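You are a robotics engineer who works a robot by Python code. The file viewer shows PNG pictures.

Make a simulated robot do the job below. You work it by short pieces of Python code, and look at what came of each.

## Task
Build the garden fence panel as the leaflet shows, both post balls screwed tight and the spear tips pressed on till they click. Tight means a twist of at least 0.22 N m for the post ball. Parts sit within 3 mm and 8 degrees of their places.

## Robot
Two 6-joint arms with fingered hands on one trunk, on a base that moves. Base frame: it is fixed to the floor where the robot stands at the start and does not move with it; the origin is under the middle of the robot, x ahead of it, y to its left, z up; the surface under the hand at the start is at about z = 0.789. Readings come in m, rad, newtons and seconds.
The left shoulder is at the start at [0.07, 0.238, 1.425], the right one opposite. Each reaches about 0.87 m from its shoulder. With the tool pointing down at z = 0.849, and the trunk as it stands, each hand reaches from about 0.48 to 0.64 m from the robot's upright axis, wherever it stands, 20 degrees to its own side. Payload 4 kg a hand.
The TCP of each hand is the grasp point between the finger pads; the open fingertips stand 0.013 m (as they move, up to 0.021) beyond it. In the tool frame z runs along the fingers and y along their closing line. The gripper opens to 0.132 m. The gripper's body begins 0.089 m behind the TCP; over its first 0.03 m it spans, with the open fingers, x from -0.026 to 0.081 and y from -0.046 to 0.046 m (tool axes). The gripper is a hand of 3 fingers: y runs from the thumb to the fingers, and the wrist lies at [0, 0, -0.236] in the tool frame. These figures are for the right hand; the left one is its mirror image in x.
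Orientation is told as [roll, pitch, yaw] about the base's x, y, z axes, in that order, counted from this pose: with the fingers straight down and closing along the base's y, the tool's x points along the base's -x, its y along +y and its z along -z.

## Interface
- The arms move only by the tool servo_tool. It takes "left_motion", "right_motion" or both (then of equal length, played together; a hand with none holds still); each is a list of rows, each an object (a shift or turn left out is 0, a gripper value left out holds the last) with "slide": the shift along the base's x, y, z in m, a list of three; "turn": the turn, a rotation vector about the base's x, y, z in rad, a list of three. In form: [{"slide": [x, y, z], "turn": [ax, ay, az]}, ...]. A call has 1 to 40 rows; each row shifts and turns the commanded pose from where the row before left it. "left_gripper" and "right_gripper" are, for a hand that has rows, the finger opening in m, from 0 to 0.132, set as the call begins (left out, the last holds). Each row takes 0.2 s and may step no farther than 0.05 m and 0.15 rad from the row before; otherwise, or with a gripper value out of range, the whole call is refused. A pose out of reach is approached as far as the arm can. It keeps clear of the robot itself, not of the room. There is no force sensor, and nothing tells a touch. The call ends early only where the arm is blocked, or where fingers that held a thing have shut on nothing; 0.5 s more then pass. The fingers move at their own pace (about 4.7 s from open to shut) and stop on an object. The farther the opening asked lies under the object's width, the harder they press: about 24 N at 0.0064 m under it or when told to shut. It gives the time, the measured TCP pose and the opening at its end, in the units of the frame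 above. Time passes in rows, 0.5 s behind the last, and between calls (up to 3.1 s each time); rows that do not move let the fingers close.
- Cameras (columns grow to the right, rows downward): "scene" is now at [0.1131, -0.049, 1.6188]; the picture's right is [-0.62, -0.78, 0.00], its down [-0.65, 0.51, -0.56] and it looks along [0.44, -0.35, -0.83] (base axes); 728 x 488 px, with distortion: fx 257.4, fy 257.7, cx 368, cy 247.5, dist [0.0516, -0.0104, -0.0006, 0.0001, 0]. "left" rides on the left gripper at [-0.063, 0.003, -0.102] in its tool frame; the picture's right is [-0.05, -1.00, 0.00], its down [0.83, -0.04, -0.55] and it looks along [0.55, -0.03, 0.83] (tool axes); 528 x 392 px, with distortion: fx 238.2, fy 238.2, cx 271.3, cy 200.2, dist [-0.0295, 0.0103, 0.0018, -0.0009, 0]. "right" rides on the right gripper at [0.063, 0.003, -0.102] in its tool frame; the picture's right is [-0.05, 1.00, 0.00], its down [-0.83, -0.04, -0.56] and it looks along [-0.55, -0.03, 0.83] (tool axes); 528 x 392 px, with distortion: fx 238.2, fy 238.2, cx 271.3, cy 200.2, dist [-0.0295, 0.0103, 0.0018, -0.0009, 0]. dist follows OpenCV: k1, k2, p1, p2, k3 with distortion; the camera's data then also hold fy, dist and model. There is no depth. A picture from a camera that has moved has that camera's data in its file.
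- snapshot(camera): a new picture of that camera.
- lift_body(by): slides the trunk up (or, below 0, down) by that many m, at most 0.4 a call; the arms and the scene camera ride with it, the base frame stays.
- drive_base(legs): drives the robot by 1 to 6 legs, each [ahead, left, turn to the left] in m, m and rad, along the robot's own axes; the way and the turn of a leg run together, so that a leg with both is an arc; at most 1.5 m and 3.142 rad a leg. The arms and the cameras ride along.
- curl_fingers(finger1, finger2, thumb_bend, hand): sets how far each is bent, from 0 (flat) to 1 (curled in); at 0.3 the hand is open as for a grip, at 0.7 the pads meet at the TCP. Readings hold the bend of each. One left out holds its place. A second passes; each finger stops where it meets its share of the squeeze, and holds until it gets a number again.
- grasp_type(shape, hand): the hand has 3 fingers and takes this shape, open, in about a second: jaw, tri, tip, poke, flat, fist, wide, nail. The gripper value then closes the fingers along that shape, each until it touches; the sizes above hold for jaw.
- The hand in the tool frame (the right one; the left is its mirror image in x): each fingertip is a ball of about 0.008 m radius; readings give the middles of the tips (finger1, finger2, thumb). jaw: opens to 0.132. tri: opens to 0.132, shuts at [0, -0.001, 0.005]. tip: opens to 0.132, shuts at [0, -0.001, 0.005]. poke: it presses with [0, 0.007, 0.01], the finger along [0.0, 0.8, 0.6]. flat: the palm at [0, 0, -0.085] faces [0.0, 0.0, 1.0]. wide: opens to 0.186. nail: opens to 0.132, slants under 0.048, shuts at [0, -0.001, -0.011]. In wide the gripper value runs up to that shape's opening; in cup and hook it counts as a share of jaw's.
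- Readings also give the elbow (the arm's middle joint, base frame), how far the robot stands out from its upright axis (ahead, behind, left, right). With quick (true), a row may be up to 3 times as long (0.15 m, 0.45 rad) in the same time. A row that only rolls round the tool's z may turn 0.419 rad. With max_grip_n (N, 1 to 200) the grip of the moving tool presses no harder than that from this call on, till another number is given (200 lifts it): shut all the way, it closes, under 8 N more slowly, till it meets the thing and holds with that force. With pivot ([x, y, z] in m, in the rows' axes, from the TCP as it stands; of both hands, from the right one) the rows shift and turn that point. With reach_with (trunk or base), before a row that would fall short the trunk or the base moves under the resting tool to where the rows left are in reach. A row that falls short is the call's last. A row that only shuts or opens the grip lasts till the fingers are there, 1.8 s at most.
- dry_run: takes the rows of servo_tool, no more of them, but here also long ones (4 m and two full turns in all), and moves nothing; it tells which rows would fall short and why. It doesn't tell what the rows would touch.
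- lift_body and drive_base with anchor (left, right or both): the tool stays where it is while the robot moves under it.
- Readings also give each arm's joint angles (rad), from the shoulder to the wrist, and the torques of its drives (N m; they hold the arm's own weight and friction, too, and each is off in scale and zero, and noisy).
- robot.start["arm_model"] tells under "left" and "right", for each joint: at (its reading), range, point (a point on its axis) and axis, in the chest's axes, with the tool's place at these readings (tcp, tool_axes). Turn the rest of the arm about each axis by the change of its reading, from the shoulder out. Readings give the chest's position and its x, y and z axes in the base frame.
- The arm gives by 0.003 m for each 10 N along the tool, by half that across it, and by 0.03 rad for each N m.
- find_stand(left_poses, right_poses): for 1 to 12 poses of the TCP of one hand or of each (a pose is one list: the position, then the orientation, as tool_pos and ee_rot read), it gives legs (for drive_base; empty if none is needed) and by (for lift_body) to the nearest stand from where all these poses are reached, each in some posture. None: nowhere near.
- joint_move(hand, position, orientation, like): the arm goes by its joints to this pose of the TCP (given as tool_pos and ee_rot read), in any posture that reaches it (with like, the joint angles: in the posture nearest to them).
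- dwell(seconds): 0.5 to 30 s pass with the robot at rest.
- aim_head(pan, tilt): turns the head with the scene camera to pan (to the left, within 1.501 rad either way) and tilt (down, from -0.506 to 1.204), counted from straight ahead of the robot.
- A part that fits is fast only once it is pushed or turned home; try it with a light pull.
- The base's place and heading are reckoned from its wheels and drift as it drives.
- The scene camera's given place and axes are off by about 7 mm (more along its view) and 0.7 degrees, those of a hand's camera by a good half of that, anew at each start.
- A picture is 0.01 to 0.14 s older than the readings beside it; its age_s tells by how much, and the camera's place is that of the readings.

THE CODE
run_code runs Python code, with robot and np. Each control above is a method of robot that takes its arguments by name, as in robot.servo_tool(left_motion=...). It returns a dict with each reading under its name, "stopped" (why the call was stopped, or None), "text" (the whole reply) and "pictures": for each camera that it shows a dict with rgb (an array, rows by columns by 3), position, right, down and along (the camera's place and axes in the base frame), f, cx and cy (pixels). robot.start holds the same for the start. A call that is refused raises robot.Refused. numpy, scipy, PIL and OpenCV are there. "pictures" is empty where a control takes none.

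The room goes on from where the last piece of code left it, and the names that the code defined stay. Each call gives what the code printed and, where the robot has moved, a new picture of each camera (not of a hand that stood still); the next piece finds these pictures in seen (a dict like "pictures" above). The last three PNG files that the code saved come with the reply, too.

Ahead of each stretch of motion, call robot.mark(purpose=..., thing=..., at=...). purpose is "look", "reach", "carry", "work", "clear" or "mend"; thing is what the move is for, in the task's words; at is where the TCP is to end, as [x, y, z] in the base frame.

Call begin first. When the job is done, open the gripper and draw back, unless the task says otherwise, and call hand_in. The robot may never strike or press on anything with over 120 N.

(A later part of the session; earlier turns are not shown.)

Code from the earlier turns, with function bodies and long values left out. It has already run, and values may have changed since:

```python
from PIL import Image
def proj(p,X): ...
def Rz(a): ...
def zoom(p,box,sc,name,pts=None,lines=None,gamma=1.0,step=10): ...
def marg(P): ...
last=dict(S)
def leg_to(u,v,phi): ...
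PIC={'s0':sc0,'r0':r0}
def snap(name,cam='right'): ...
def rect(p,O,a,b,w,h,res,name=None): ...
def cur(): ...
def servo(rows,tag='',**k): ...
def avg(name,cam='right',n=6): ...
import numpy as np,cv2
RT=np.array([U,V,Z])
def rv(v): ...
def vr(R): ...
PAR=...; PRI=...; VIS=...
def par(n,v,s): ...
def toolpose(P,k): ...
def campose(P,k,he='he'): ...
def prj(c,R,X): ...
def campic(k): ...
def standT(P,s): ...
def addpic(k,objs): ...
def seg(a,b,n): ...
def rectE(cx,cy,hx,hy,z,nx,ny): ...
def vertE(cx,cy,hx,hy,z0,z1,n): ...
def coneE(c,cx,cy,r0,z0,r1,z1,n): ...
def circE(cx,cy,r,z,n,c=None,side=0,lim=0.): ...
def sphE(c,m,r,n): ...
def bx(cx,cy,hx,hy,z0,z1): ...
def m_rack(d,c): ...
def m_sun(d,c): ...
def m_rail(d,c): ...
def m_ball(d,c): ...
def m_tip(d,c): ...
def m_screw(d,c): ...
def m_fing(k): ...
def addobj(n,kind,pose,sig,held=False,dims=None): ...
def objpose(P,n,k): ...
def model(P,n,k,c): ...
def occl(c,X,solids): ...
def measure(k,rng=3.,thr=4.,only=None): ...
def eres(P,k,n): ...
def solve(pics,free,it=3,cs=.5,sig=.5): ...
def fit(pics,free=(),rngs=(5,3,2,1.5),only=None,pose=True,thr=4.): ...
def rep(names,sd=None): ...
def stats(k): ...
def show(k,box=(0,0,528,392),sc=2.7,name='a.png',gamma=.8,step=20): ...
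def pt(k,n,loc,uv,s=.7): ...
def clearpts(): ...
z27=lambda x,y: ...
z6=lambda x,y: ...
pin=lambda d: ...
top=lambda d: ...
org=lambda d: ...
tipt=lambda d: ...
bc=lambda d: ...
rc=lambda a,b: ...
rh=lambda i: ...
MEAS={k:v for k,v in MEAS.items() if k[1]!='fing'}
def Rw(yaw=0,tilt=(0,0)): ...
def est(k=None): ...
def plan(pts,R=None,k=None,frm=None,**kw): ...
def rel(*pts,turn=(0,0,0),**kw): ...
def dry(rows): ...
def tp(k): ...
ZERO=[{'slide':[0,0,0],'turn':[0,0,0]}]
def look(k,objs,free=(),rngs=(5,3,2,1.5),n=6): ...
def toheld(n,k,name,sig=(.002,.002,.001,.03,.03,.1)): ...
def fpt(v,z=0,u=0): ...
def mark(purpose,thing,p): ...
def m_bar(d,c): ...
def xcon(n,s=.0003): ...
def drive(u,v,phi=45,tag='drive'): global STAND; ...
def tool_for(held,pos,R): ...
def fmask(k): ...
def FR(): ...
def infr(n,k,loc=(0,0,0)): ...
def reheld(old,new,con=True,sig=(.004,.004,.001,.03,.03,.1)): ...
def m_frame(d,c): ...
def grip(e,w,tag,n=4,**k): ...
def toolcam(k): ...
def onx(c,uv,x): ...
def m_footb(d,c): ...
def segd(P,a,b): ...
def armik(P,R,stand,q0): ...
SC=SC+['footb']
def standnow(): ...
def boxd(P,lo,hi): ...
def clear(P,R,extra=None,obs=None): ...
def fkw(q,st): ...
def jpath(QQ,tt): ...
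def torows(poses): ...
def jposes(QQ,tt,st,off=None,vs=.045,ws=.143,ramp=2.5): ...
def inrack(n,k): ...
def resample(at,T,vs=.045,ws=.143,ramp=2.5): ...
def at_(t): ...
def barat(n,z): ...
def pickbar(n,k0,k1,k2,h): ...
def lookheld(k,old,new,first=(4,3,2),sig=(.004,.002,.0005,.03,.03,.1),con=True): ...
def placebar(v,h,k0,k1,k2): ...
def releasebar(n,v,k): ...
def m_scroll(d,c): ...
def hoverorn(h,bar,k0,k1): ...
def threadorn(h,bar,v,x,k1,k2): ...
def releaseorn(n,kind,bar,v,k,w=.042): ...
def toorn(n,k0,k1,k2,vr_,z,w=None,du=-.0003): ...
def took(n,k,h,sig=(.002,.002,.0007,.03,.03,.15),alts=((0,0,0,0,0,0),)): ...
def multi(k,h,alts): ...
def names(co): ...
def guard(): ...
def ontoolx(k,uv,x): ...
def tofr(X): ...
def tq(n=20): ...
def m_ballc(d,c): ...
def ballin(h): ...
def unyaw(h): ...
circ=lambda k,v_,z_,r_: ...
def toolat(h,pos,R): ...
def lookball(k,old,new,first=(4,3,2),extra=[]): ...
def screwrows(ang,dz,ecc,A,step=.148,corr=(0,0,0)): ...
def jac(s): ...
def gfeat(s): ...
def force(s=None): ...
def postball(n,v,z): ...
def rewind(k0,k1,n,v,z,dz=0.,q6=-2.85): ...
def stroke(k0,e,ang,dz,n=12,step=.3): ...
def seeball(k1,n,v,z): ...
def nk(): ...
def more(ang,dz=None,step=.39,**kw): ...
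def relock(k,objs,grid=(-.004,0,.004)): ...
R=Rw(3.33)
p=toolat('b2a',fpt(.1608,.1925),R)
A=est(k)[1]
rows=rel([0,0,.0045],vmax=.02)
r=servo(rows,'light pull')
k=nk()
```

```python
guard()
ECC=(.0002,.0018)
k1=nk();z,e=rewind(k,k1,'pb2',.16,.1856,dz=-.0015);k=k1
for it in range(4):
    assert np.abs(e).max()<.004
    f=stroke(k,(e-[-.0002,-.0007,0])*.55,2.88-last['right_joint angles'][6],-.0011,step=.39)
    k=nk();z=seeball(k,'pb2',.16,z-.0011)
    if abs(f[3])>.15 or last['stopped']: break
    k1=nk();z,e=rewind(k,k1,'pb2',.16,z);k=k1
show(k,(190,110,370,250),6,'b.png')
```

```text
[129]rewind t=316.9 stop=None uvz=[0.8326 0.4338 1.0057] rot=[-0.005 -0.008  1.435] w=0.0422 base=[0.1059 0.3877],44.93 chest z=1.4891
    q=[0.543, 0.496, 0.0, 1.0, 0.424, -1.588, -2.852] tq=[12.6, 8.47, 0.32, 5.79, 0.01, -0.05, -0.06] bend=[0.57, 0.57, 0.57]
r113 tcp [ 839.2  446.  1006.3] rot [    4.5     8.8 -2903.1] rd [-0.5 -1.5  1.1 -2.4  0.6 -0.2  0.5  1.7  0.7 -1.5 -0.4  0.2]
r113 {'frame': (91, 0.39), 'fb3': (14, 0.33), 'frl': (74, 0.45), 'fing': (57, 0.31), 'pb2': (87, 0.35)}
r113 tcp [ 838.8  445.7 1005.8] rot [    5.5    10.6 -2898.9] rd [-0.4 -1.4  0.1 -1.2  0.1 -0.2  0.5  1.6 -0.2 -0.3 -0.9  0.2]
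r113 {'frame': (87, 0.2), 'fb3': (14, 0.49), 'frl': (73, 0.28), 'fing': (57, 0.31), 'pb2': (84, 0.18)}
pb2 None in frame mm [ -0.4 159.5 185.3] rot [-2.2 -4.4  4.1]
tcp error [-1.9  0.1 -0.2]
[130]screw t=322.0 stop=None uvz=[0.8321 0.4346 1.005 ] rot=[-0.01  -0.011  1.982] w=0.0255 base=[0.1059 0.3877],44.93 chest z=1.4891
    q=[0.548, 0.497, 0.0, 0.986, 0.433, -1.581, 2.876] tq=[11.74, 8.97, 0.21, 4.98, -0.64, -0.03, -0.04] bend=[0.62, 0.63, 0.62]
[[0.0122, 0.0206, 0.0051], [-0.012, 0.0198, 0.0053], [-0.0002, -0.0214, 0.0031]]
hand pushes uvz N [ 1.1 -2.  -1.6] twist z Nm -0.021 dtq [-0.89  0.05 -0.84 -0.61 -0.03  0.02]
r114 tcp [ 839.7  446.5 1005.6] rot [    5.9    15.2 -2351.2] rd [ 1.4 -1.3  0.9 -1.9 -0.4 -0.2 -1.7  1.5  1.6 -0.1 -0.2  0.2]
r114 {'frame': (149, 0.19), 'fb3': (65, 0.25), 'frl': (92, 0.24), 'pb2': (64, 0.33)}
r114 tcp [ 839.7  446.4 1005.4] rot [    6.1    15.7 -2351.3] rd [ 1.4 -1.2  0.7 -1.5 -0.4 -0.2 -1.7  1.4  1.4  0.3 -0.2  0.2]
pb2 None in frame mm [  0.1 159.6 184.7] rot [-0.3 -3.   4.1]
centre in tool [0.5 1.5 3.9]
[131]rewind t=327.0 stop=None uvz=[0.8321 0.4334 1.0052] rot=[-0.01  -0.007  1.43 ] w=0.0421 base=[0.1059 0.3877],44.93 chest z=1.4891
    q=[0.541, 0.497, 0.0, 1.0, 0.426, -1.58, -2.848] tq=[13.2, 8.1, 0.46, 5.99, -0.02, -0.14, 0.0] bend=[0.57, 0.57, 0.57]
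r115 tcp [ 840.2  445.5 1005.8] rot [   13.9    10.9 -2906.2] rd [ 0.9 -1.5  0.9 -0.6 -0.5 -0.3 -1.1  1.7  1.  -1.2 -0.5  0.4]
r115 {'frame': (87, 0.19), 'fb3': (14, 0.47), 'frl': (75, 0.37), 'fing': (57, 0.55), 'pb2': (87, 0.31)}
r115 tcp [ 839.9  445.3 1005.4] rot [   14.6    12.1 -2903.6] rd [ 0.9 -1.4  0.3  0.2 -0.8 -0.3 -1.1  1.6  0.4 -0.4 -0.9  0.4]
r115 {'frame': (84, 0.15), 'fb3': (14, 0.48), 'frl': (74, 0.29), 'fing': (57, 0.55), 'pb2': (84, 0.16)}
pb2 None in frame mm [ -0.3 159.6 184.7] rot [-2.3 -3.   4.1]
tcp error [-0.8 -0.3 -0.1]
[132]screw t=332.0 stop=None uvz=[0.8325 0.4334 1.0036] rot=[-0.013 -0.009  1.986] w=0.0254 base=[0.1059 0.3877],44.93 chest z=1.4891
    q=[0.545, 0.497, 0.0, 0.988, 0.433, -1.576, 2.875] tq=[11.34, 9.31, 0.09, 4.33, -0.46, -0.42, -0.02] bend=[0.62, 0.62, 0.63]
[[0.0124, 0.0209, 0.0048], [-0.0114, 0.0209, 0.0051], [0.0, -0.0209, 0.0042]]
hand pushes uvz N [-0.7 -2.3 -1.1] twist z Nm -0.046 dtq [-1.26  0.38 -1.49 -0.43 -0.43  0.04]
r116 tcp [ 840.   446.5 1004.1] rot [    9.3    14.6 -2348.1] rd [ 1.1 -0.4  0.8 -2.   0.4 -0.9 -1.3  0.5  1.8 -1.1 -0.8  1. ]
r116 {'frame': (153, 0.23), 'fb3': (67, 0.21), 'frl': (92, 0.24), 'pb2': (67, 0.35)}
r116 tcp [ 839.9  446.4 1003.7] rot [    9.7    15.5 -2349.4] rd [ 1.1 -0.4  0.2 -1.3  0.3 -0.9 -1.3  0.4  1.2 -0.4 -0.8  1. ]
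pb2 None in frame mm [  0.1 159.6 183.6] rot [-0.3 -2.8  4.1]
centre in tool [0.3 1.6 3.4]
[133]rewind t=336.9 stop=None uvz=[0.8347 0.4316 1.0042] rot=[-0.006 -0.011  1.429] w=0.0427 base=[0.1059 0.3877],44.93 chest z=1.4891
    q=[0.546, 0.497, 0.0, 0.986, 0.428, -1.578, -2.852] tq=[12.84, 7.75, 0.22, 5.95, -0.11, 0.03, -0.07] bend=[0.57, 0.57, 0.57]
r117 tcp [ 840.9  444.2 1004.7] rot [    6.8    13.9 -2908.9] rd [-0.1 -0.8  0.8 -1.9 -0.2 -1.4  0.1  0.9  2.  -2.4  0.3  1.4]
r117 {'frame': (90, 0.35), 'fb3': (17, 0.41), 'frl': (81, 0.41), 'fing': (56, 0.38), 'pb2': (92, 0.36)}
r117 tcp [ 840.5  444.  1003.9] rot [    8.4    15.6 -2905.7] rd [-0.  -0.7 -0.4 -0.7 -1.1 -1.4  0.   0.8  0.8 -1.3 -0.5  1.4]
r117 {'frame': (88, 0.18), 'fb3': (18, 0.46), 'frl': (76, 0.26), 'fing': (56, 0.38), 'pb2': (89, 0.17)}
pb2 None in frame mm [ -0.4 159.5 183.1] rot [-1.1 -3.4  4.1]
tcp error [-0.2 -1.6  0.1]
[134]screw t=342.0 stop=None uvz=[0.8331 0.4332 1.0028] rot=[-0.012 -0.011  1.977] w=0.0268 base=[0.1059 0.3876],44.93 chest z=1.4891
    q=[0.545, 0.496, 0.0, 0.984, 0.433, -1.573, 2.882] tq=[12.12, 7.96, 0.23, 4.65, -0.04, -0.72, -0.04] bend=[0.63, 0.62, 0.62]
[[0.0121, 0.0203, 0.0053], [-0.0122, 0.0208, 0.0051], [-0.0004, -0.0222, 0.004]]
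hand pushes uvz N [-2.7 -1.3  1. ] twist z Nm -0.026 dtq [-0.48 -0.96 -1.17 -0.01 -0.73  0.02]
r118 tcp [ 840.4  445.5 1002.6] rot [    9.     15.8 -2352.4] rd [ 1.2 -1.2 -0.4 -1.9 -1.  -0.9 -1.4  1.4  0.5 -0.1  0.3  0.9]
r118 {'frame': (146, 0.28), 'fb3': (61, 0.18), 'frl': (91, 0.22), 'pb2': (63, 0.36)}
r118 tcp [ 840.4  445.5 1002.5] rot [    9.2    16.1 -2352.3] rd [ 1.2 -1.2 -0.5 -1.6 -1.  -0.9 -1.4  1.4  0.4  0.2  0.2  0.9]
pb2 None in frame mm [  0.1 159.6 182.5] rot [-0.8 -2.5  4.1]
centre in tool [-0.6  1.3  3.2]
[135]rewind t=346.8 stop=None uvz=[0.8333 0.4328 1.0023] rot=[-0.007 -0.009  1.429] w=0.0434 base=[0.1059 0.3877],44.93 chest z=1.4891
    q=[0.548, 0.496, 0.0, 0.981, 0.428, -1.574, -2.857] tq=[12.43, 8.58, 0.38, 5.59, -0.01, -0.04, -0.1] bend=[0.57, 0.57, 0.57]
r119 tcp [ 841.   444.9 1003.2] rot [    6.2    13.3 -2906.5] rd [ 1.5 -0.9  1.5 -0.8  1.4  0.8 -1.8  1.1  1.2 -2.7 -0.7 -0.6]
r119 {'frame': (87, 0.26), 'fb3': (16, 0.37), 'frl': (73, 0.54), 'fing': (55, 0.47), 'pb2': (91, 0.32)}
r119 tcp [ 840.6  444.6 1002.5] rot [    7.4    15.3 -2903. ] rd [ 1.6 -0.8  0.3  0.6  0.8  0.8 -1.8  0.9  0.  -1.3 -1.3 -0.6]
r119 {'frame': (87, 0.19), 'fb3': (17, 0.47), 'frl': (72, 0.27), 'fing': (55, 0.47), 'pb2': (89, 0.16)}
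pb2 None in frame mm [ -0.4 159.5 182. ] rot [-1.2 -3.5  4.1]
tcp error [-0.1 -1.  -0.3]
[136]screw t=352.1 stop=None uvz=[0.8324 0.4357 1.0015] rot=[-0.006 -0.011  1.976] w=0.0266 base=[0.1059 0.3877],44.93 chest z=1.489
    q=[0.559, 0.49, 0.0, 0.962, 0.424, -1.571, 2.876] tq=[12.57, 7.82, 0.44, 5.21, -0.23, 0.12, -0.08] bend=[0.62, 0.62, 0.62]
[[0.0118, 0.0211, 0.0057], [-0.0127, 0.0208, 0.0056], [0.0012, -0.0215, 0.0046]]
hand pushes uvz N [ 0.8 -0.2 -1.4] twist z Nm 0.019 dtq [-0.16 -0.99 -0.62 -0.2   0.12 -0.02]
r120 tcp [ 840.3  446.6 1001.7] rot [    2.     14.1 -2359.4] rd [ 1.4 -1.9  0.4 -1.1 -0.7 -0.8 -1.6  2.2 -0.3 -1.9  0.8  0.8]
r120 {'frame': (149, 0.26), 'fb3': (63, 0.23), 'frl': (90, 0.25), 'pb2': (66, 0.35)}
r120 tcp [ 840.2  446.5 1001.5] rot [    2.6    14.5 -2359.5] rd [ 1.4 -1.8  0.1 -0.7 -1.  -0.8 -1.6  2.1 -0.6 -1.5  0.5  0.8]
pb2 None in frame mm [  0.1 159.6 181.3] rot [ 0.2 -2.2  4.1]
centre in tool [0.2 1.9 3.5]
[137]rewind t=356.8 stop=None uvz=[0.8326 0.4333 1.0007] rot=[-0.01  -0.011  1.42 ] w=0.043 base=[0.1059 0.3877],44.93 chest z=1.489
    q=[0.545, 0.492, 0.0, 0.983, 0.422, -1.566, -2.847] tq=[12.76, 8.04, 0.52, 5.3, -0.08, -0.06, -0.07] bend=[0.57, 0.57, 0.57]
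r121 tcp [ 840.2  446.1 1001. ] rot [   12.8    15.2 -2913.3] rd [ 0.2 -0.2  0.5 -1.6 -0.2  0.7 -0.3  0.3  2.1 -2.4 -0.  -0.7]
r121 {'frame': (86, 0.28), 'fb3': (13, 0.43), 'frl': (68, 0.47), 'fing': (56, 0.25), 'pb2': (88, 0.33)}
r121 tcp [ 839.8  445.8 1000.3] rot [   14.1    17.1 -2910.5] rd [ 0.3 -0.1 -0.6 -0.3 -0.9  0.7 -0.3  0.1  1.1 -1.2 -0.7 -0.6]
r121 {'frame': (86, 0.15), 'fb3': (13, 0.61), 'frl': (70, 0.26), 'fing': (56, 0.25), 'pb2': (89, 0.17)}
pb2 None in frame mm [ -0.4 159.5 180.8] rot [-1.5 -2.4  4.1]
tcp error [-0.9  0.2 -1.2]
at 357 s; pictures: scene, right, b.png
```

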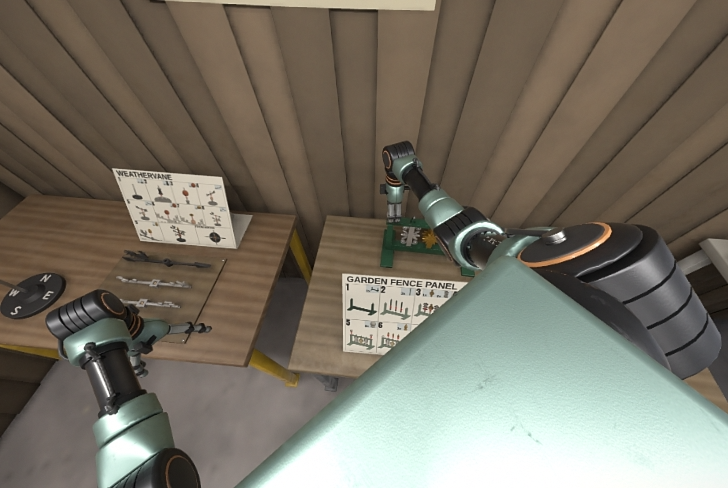

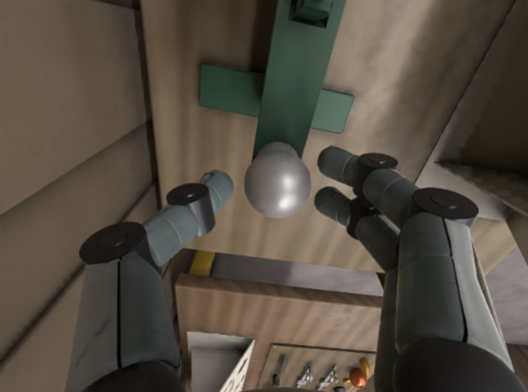

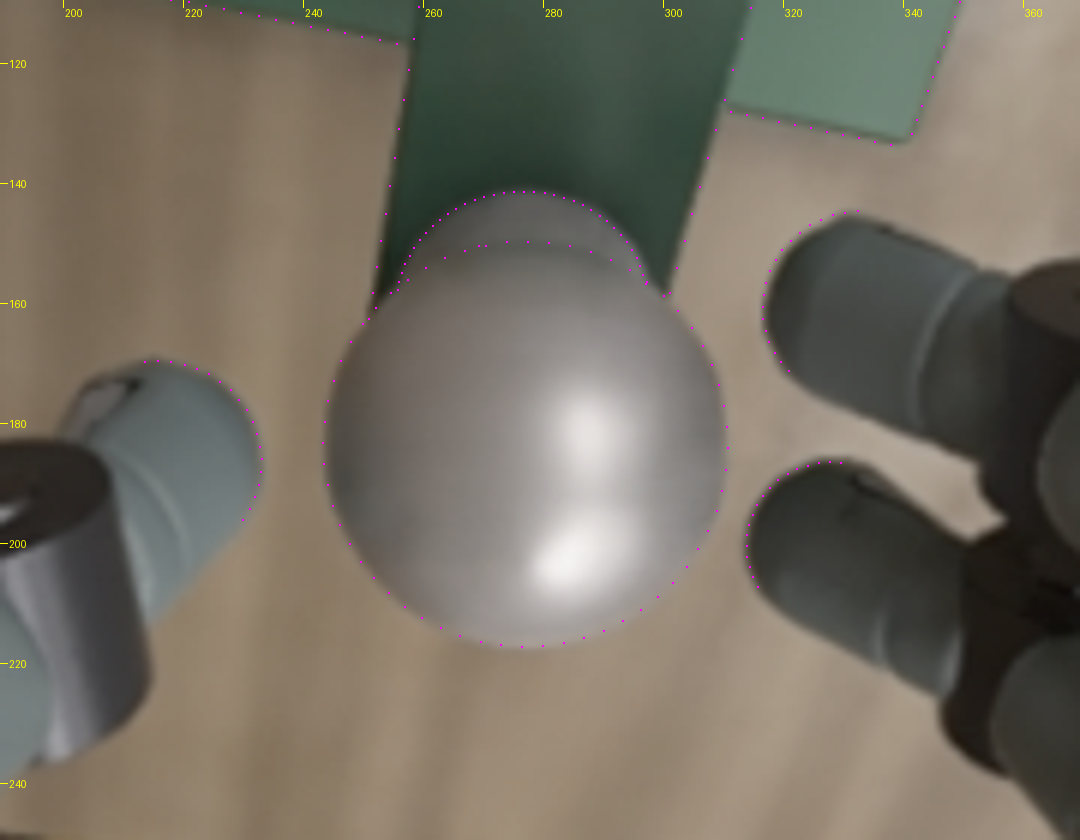

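```python
guard()
f=stroke(k,(e-[-.0002,-.0007,0])*.5,2.3,-.0005,n=23,step=.33)
for it in range(9):
    tw=-f[3];room=2.93-last['right_joint angles'][6]
    if tw>.36 or np.hypot(*f[:2])>8 or room<.1 or last['stopped']: break
    ang=min(room,.7 if tw<.11 else max(.12,(.39-tw)/.5))
    f=more(ang,step=.24 if tw<.11 else .1)
k=nk();z=seeball(k,'pb2',.16,z-.0008);show(k)
```

```text
[138]screw t=360.3 stop=None uvz=[0.8306 0.4311 0.9987] rot=[-0.014 -0.002 -0.887] w=0.0273 base=[0.1059 0.3877],44.93 chest z=1.4884
    q=[0.552, 0.485, 0.0, 0.97, 0.398, -1.583, -0.538] tq=[14.99, 10.34, 0.09, 6.63, -0.6, 0.31, 0.02] bend=[0.62, 0.62, 0.62]
[[0.0115, 0.0214, 0.0052], [-0.0117, 0.0211, 0.0041], [-0.0007, -0.0201, 0.0021]]
hand pushes uvz N [ 2.3 -1.1  3.8] twist z Nm -0.085 dtq [ 2.31  2.21  0.85 -0.51  0.32  0.08]
[139]screw t=361.3 stop=None uvz=[0.8296 0.4344 0.9993] rot=[-0.009 -0.007 -1.588] w=0.027 base=[0.1059 0.3877],44.93 chest z=1.4884
    q=[0.552, 0.483, 0.0, 0.97, 0.403, -1.585, 0.164] tq=[14.75, 11.33, 0.17, 6.65, -0.61, 0.39, -0.02] bend=[0.63, 0.62, 0.62]
[[0.0115, 0.0214, 0.0052], [-0.0117, 0.0211, 0.0041], [-0.0009, -0.0215, 0.0028]]
hand pushes uvz N [ 2.7 -1.3  3.4] twist z Nm -0.048 dtq [ 2.08  3.22  0.84 -0.52  0.4   0.04]
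[140]screw t=362.4 stop=None uvz=[0.8295 0.4337 0.999 ] rot=[-0.016 -0.009 -2.285] w=0.027 base=[0.1059 0.3877],44.93 chest z=1.4884
    q=[0.564, 0.483, 0.0, 0.951, 0.412, -1.585, 0.852] tq=[14.71, 11.64, -0.01, 6.72, -0.57, 0.11, 0.12] bend=[0.63, 0.62, 0.62]
[[0.0115, 0.0214, 0.0052], [-0.0117, 0.0211, 0.0041], [-0.0009, -0.0215, 0.0028]]
hand pushes uvz N [ 1.7 -1.8  4.3] twist z Nm -0.188 dtq [ 1.96  3.39  0.87 -0.5   0.13  0.18]
[141]screw t=363.8 stop=None uvz=[0.8304 0.4345 0.9997] rot=[-0.014 -0.014 -2.678] w=0.027 base=[0.1059 0.3876],44.93 chest z=1.4888
    q=[0.565, 0.483, 0.0, 0.949, 0.412, -1.585, 1.244] tq=[13.96, 10.07, 0.19, 5.85, -0.37, -0.39, 0.35] bend=[0.63, 0.62, 0.62]
[[0.0127, 0.0198, 0.0056], [-0.0117, 0.0211, 0.0041], [0.0004, -0.0215, 0.0045]]
hand pushes uvz N [-0.6 -1.9  4. ] twist z Nm -0.416 dtq [ 1.2   1.7  -0.01 -0.31 -0.36  0.41]
r122 tcp [837.8 446.5 999.7] rot [  -6.2   18.1 -727.7] rd [ 0.2 -0.4  0.1  1.6 -0.9 -0.8 -0.3  0.5  3.5  1.3 -1.5  0.7]
r122 {'frame': (189, 0.25), 'tip1': (31, 0.21), 'tip2': (30, 0.2), 'tip3': (11, 0.21), 'sw1': (5, 0.83), 'fb3': (31, 0.17), 'frl': (54, 0.31), 'pb2': (69, 0.4)}
r122 tcp [837.7 446.5 999.8] rot [  -6.    18.1 -727.5] rd [ 0.2 -0.4  0.2  1.8 -1.  -0.8 -0.3  0.4  3.6  1.4 -1.6  0.7]
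pb2 None in frame mm [  0.1 160.4 181.2] rot [ 0.1 -0.6  4.1]
centre in tool [-0.2  2.   1.8]
at 364 s; pictures: scene, right, a.png
```

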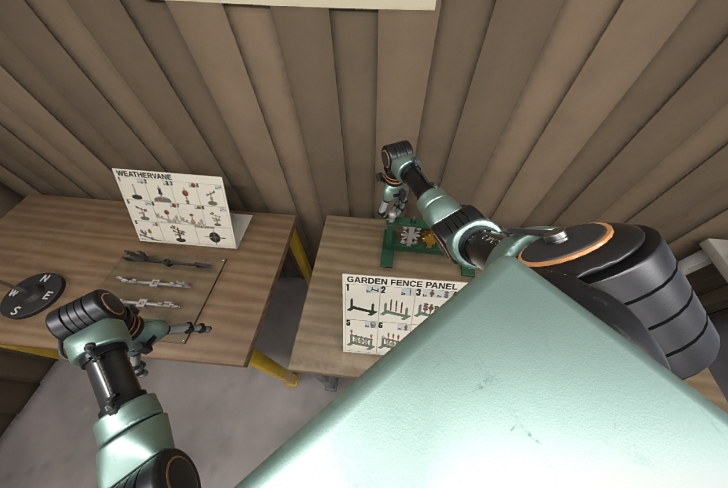

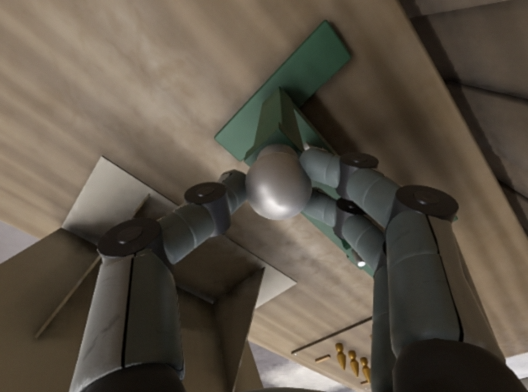

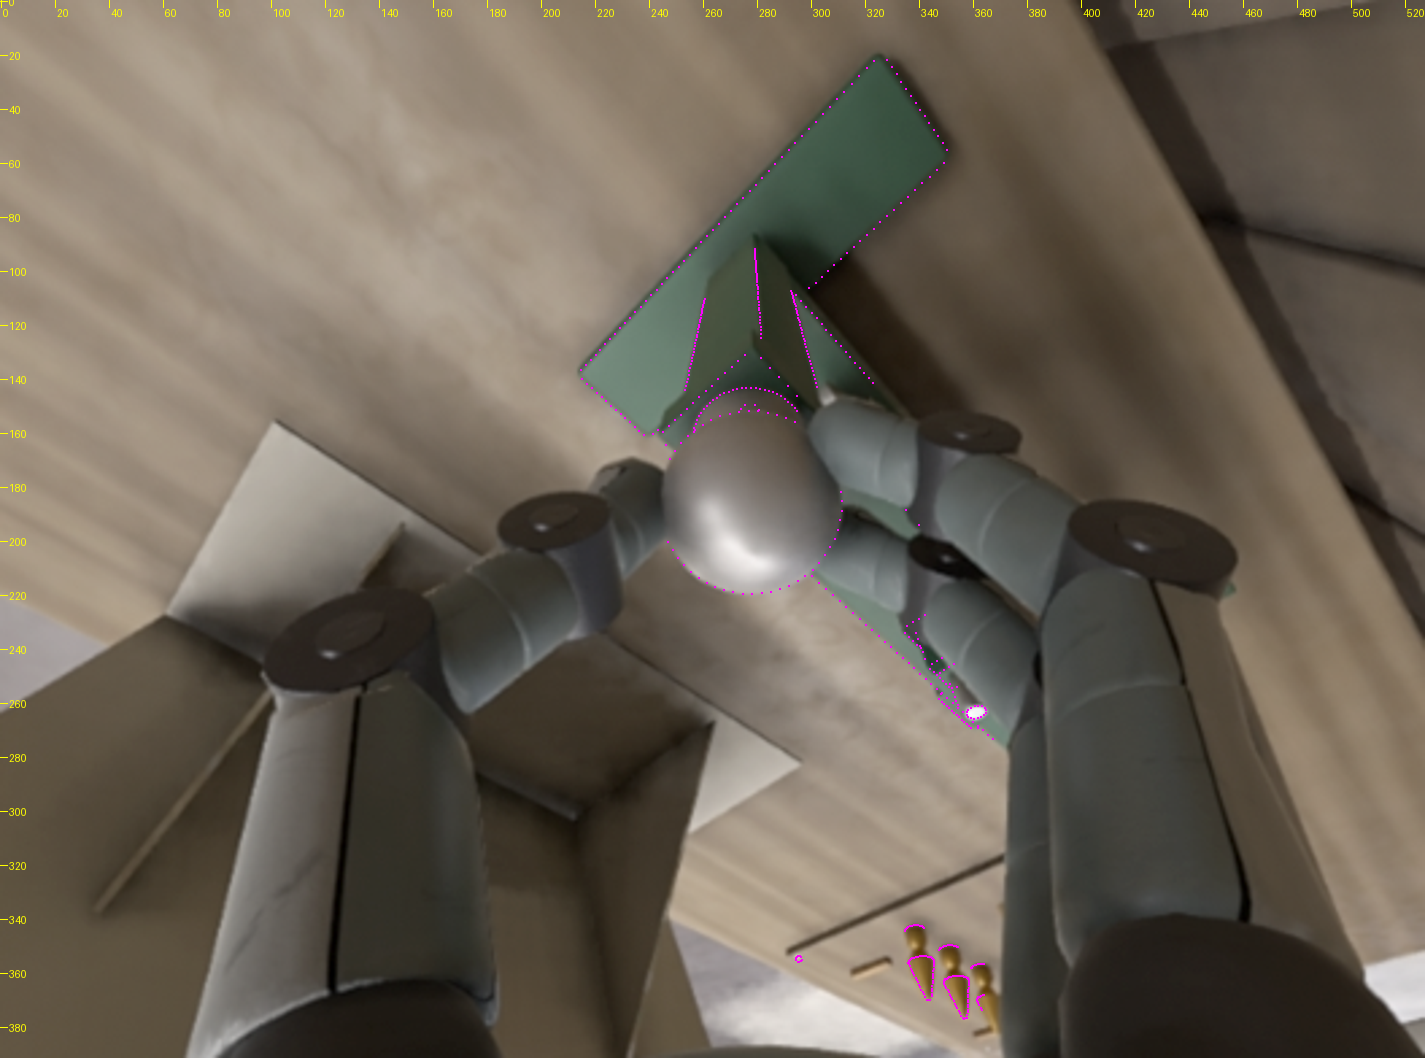

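```python
guard()
Ls=[]
for kk in PIC:
    if kk in VIS and 'T'+kk in PAR:
        cp=campic(kk)
        for n in('tip1','tip2','tip3'):
            cc=objpose(PAR,n,None)[0]+[0,0,.02];q=proj(cp,cc);dd=cc-cp['position']
            if (kk,n) in MEAS and len(eres(PAR,kk,n))>28 and 15<q[0]<513 and 15<q[1]<377: Ls.append((round(float(np.linalg.norm(dd)),2),int(np.degrees(np.arcsin(-dd[2]/np.linalg.norm(dd)))),kk,n))
sel=sorted(Ls)[:2]+sorted([a for a in Ls if a[1]<42])[:3]+sorted([a for a in Ls if a[1]<33])[:3];print(sel)
ims=[]
for _,el,kk,n in sel:
    cc=objpose(PAR,n,None)[0]+[0,0,.03];cp=campic(kk);dd=cc-cp['position'];dd/=np.linalg.norm(dd);ax_=np.cross(dd,[0,0,1]);ax_/=np.linalg.norm(ax_);ay=np.cross(dd,ax_)
    im=rect(cp,cc-.024*ax_-.035*ay,ax_,ay,.048,.075,.00013);ims.append(Image.fromarray((255*(im/255.)**.8).astype(np.uint8)))
W_=Image.new('RGB',(4*371,2*578))
for j,i in enumerate(ims): W_.paste(i,(j%4*371,j//4*578))
W_.save('a.png');zoom(PIC['l2'],(470,45,528,90),14,'b.png')
```

```text
[(0.13, 50, 'r75', 'tip3'), (0.13, 51, 'r74', 'tip3'), (0.54, 33, 'r101', 'tip1'), (0.57, 31, 'r101', 'tip2'), (0.57, 37, 'r50', 'tip1'), (0.57, 31, 'r101', 'tip2'), (0.6, 29, 'r102', 'tip3'), (0.62, 28, 'r17', 'tip1')]
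at 364 s; pictures: a.png, b.png
```

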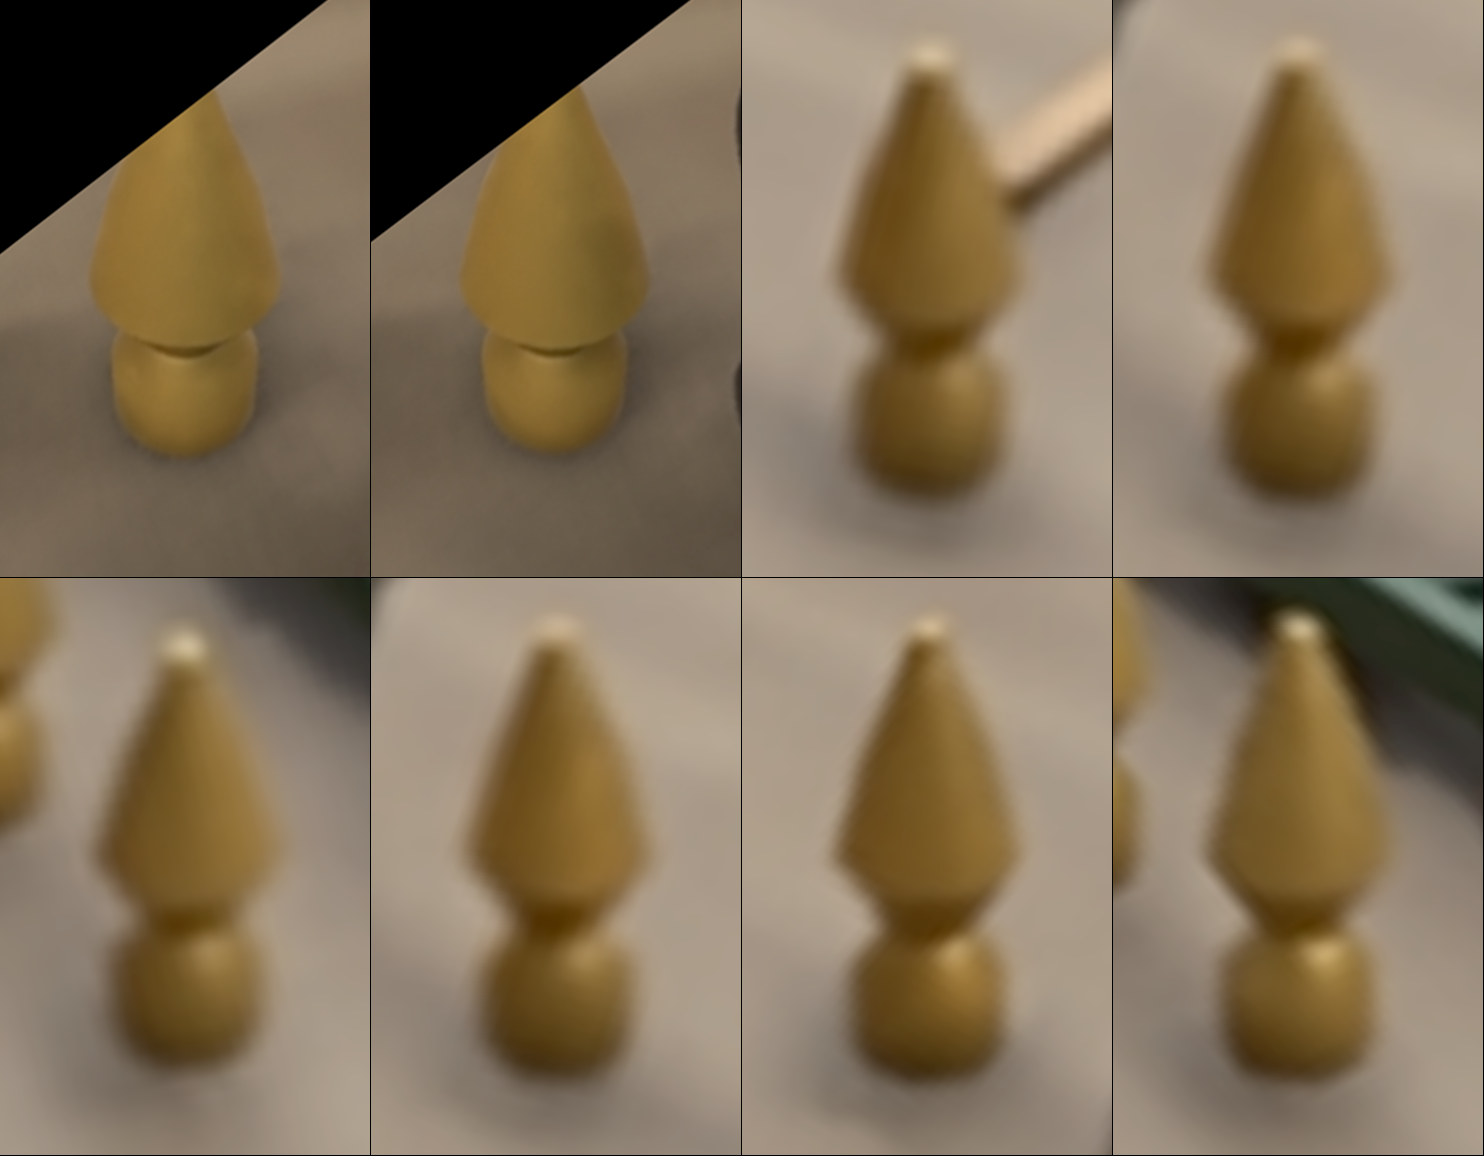

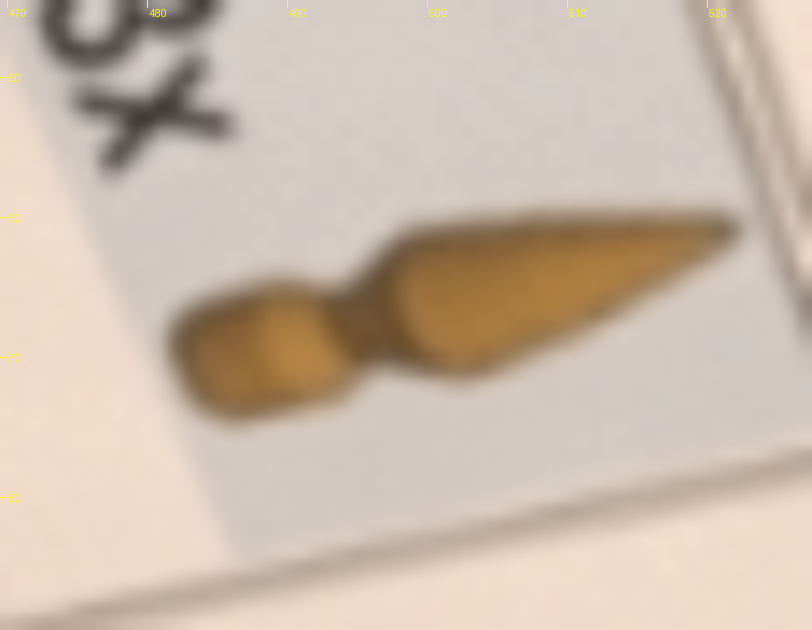

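```python
guard()
SC.append('pb2');PAR['opb2'][:3]=fpt(.16,.1802,0)-[0,0,PAR['z0'][0]];PAR['opb2'][3:]=0
for n,vv in(('tip3',-.13),('tip1',-.01)):
    for z_ in(.83,.95): print(armik(np.r_[PAR['o'+n][:2],z_],Rw(0),(.10,vv,45,1.489),[-.5,.6,0,1.8,.5,-1.2,1])[:3])
p,A=est(k)
mark('clear','second post ball',[.71,standnow()[1]-.04,1.04])
rows=ZERO*2+plan([np.r_[p[:2],1.048],[.71,standnow()[1]-.06,1.04]],Rw(.0),k,tspan=(.25,1),blend=.012);print(len(rows));assert dry(rows);servo(rows,'clear',right_gripper=.046)
GH=.0395
def attip(n,vv):
    mark('reach','spear tip',np.r_[PAR['o'+n][:2],PAR['z0'][0]+GH])
    drive(.10,vv)
    k=nk();avg(k);addpic(k,SC+['fing']);relock(k,SC);return k
k=attip('tip3',-.145);show(k)
```

```text
(array([-0.5113,  0.4839,  0.    ,  1.6376,  0.469 , -1.121 ,  0.8195]), np.float64(4.350735839888072e-07), np.float64(0.3450153549401129))
(array([-0.7244,  0.9005,  0.    ,  2.0703,  0.6818, -1.2053,  1.1986]), np.float64(3.997527324950041e-06), np.float64(0.36928155001254737))
(array([-0.5169,  0.4808,  0.    ,  1.6431,  0.4647, -1.1203,  0.822 ]), np.float64(4.32332618047517e-07), np.float64(0.22669464857464589))
(array([-0.7298,  0.8972,  0.    ,  2.076 ,  0.6757, -1.2058,  1.2019]), np.float64(3.985108335687022e-06), np.float64(0.2604192439432043))
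11
[142]clear t=367.2 stop=None uvz=[0.7022 0.3221 1.038 ] rot=[ 0.01   0.001 -1.961] w=0.046 base=[0.1059 0.3877],44.93 chest z=1.4884
    q=[-0.215, 1.012, 0.0, 1.822, 0.972, -1.487, 1.018] tq=[4.95, 12.8, 0.19, 3.08, -0.03, 0.0, 0.0] bend=[0.56, 0.56, 0.56]
[143]drive t=370.8 stop=None uvz=[ 0.7032 -0.2111  1.0377] rot=[ 0.006  0.001 -1.968] w=0.046 base=[ 0.1004 -0.1437],44.70 chest z=1.4886
    q=[-0.213, 1.011, 0.0, 1.82, 0.974, -1.489, 1.016] tq=[5.66, 11.54, 0.28, 3.22, -0.16, -0.08, -0.13] bend=[0.56, 0.56, 0.56]
[321. 321. 321. 321. 322. 321. 319. 321. 321.]
r123 tcp [ 712.7 -200.1 1037.5] rot [  1.3  -6.9 -19.8] rd [ 0.3 -0.9 -0.3  0.3 -0.8 -1.4 -0.3  1.1 -1.1 -0.1  0.   1.3]
r123 {'rack': (215, 0.11), 'tip1': (50, 0.14), 'tip2': (45, 0.15), 'tip3': (44, 0.14), 'sw1': (8, 0.19), 'fing': (55, 0.3)}
at 371 s; pictures: scene, right, left, a.png
```

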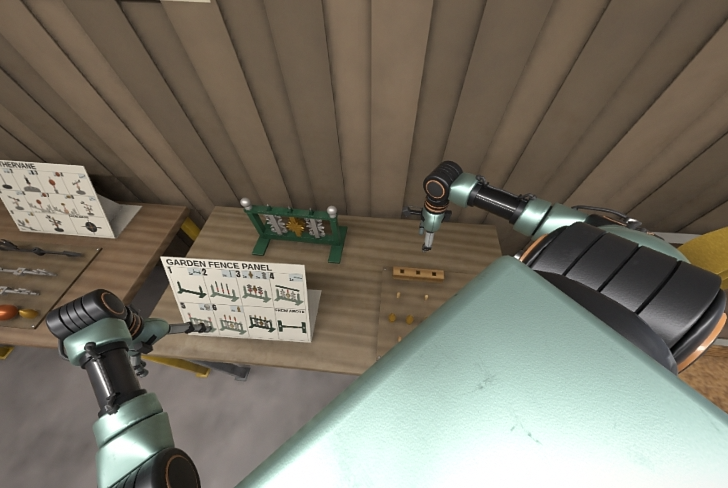

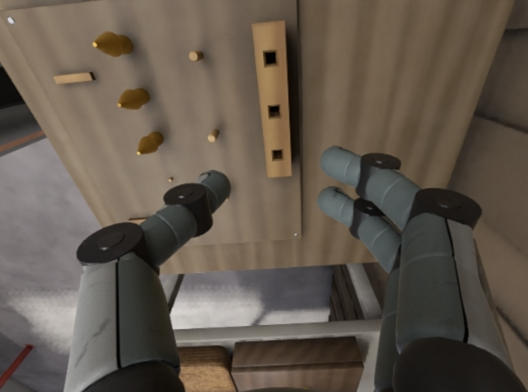

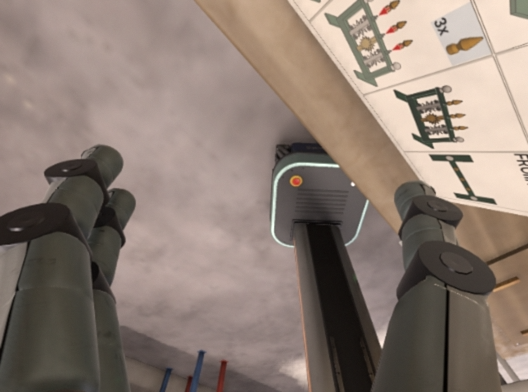

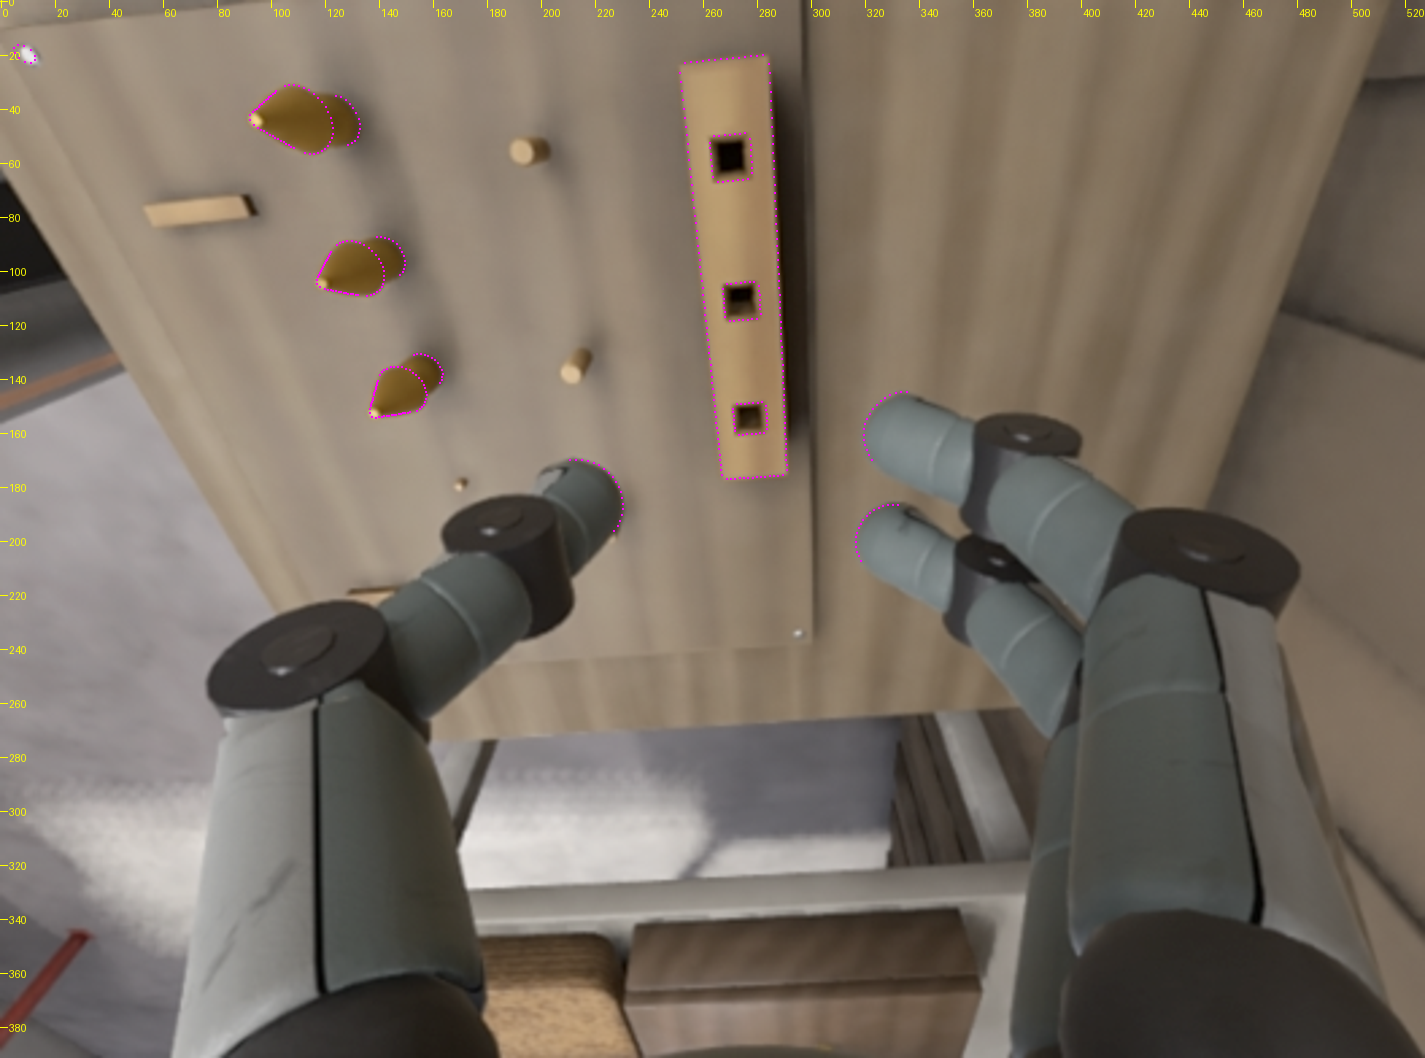

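```python
guard()
def downtip(n,k,ey=.002):
    R=Rw(0);g=objpose(PAR,n,None)[0]+[0,0,GH]-R@[0,ey,0]
    rows=plan([np.r_[g[:2],.925],g+[0,0,.0005]],R,k,vmax=.18,blend=.05);assert dry(rows);servo(rows,'down '+n,right_gripper=.042)
    k=nk();look(k,SC+['fing'],rngs=(4,3,2,1.5));sd=fit([k],['o'+n],rngs=(2.5,2,1.5));rep(['o'+n],sd);stats(k)
    g=objpose(PAR,n,None)[0]+[0,0,GH]-R@[0,ey,0];e=est(k)[0]-g;print('e',e*1000);return k,e
for n in('tip1','tip2','tip3'): PRI['o'+n]=(PAR['o'+n].copy(),np.array([.0005,.0005,1e-5,1e-5,1e-5,1e-5]))
k,e=downtip('tip3',k);show(k);show(k,(220,120,330,240),8,'b.png')
```

```text
[144]down tip3 t=374.2 stop=None uvz=[ 0.5253 -0.2545  0.8303] rot=[ 0.001  0.001 -1.952] w=0.0435 base=[ 0.1004 -0.1438],44.70 chest z=1.4884
    q=[-0.545, 0.456, 0.0, 1.681, 0.429, -1.126, 0.841] tq=[-0.48, 5.29, 0.32, 4.82, -0.01, 0.06, -0.07] bend=[0.57, 0.57, 0.57]
r124 tcp [ 535.  -245.   829.4] rot [-0.5  1.1 -1.4] rd [-0.1 -0.9 -1.4 -1.3  1.9 -0.2  0.2  1.   0.4  1.6 -2.2  0.2]
r124 {'tip2': (26, 0.15), 'tip3': (62, 0.21), 'fing': (46, 0.61)}
otip3 [ 536.7 -245.     0.    -0.     0.     0. ] +- [0.5 0.2 0.  0.  0.  0. ]
r124 {'tip2': (26, 0.22), 'tip3': (62, 0.22), 'fing': (46, 0.61)}
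e [ 0.3574 -0.0402  0.2335]
at 374 s; pictures: scene, right, a.png, b.png
```

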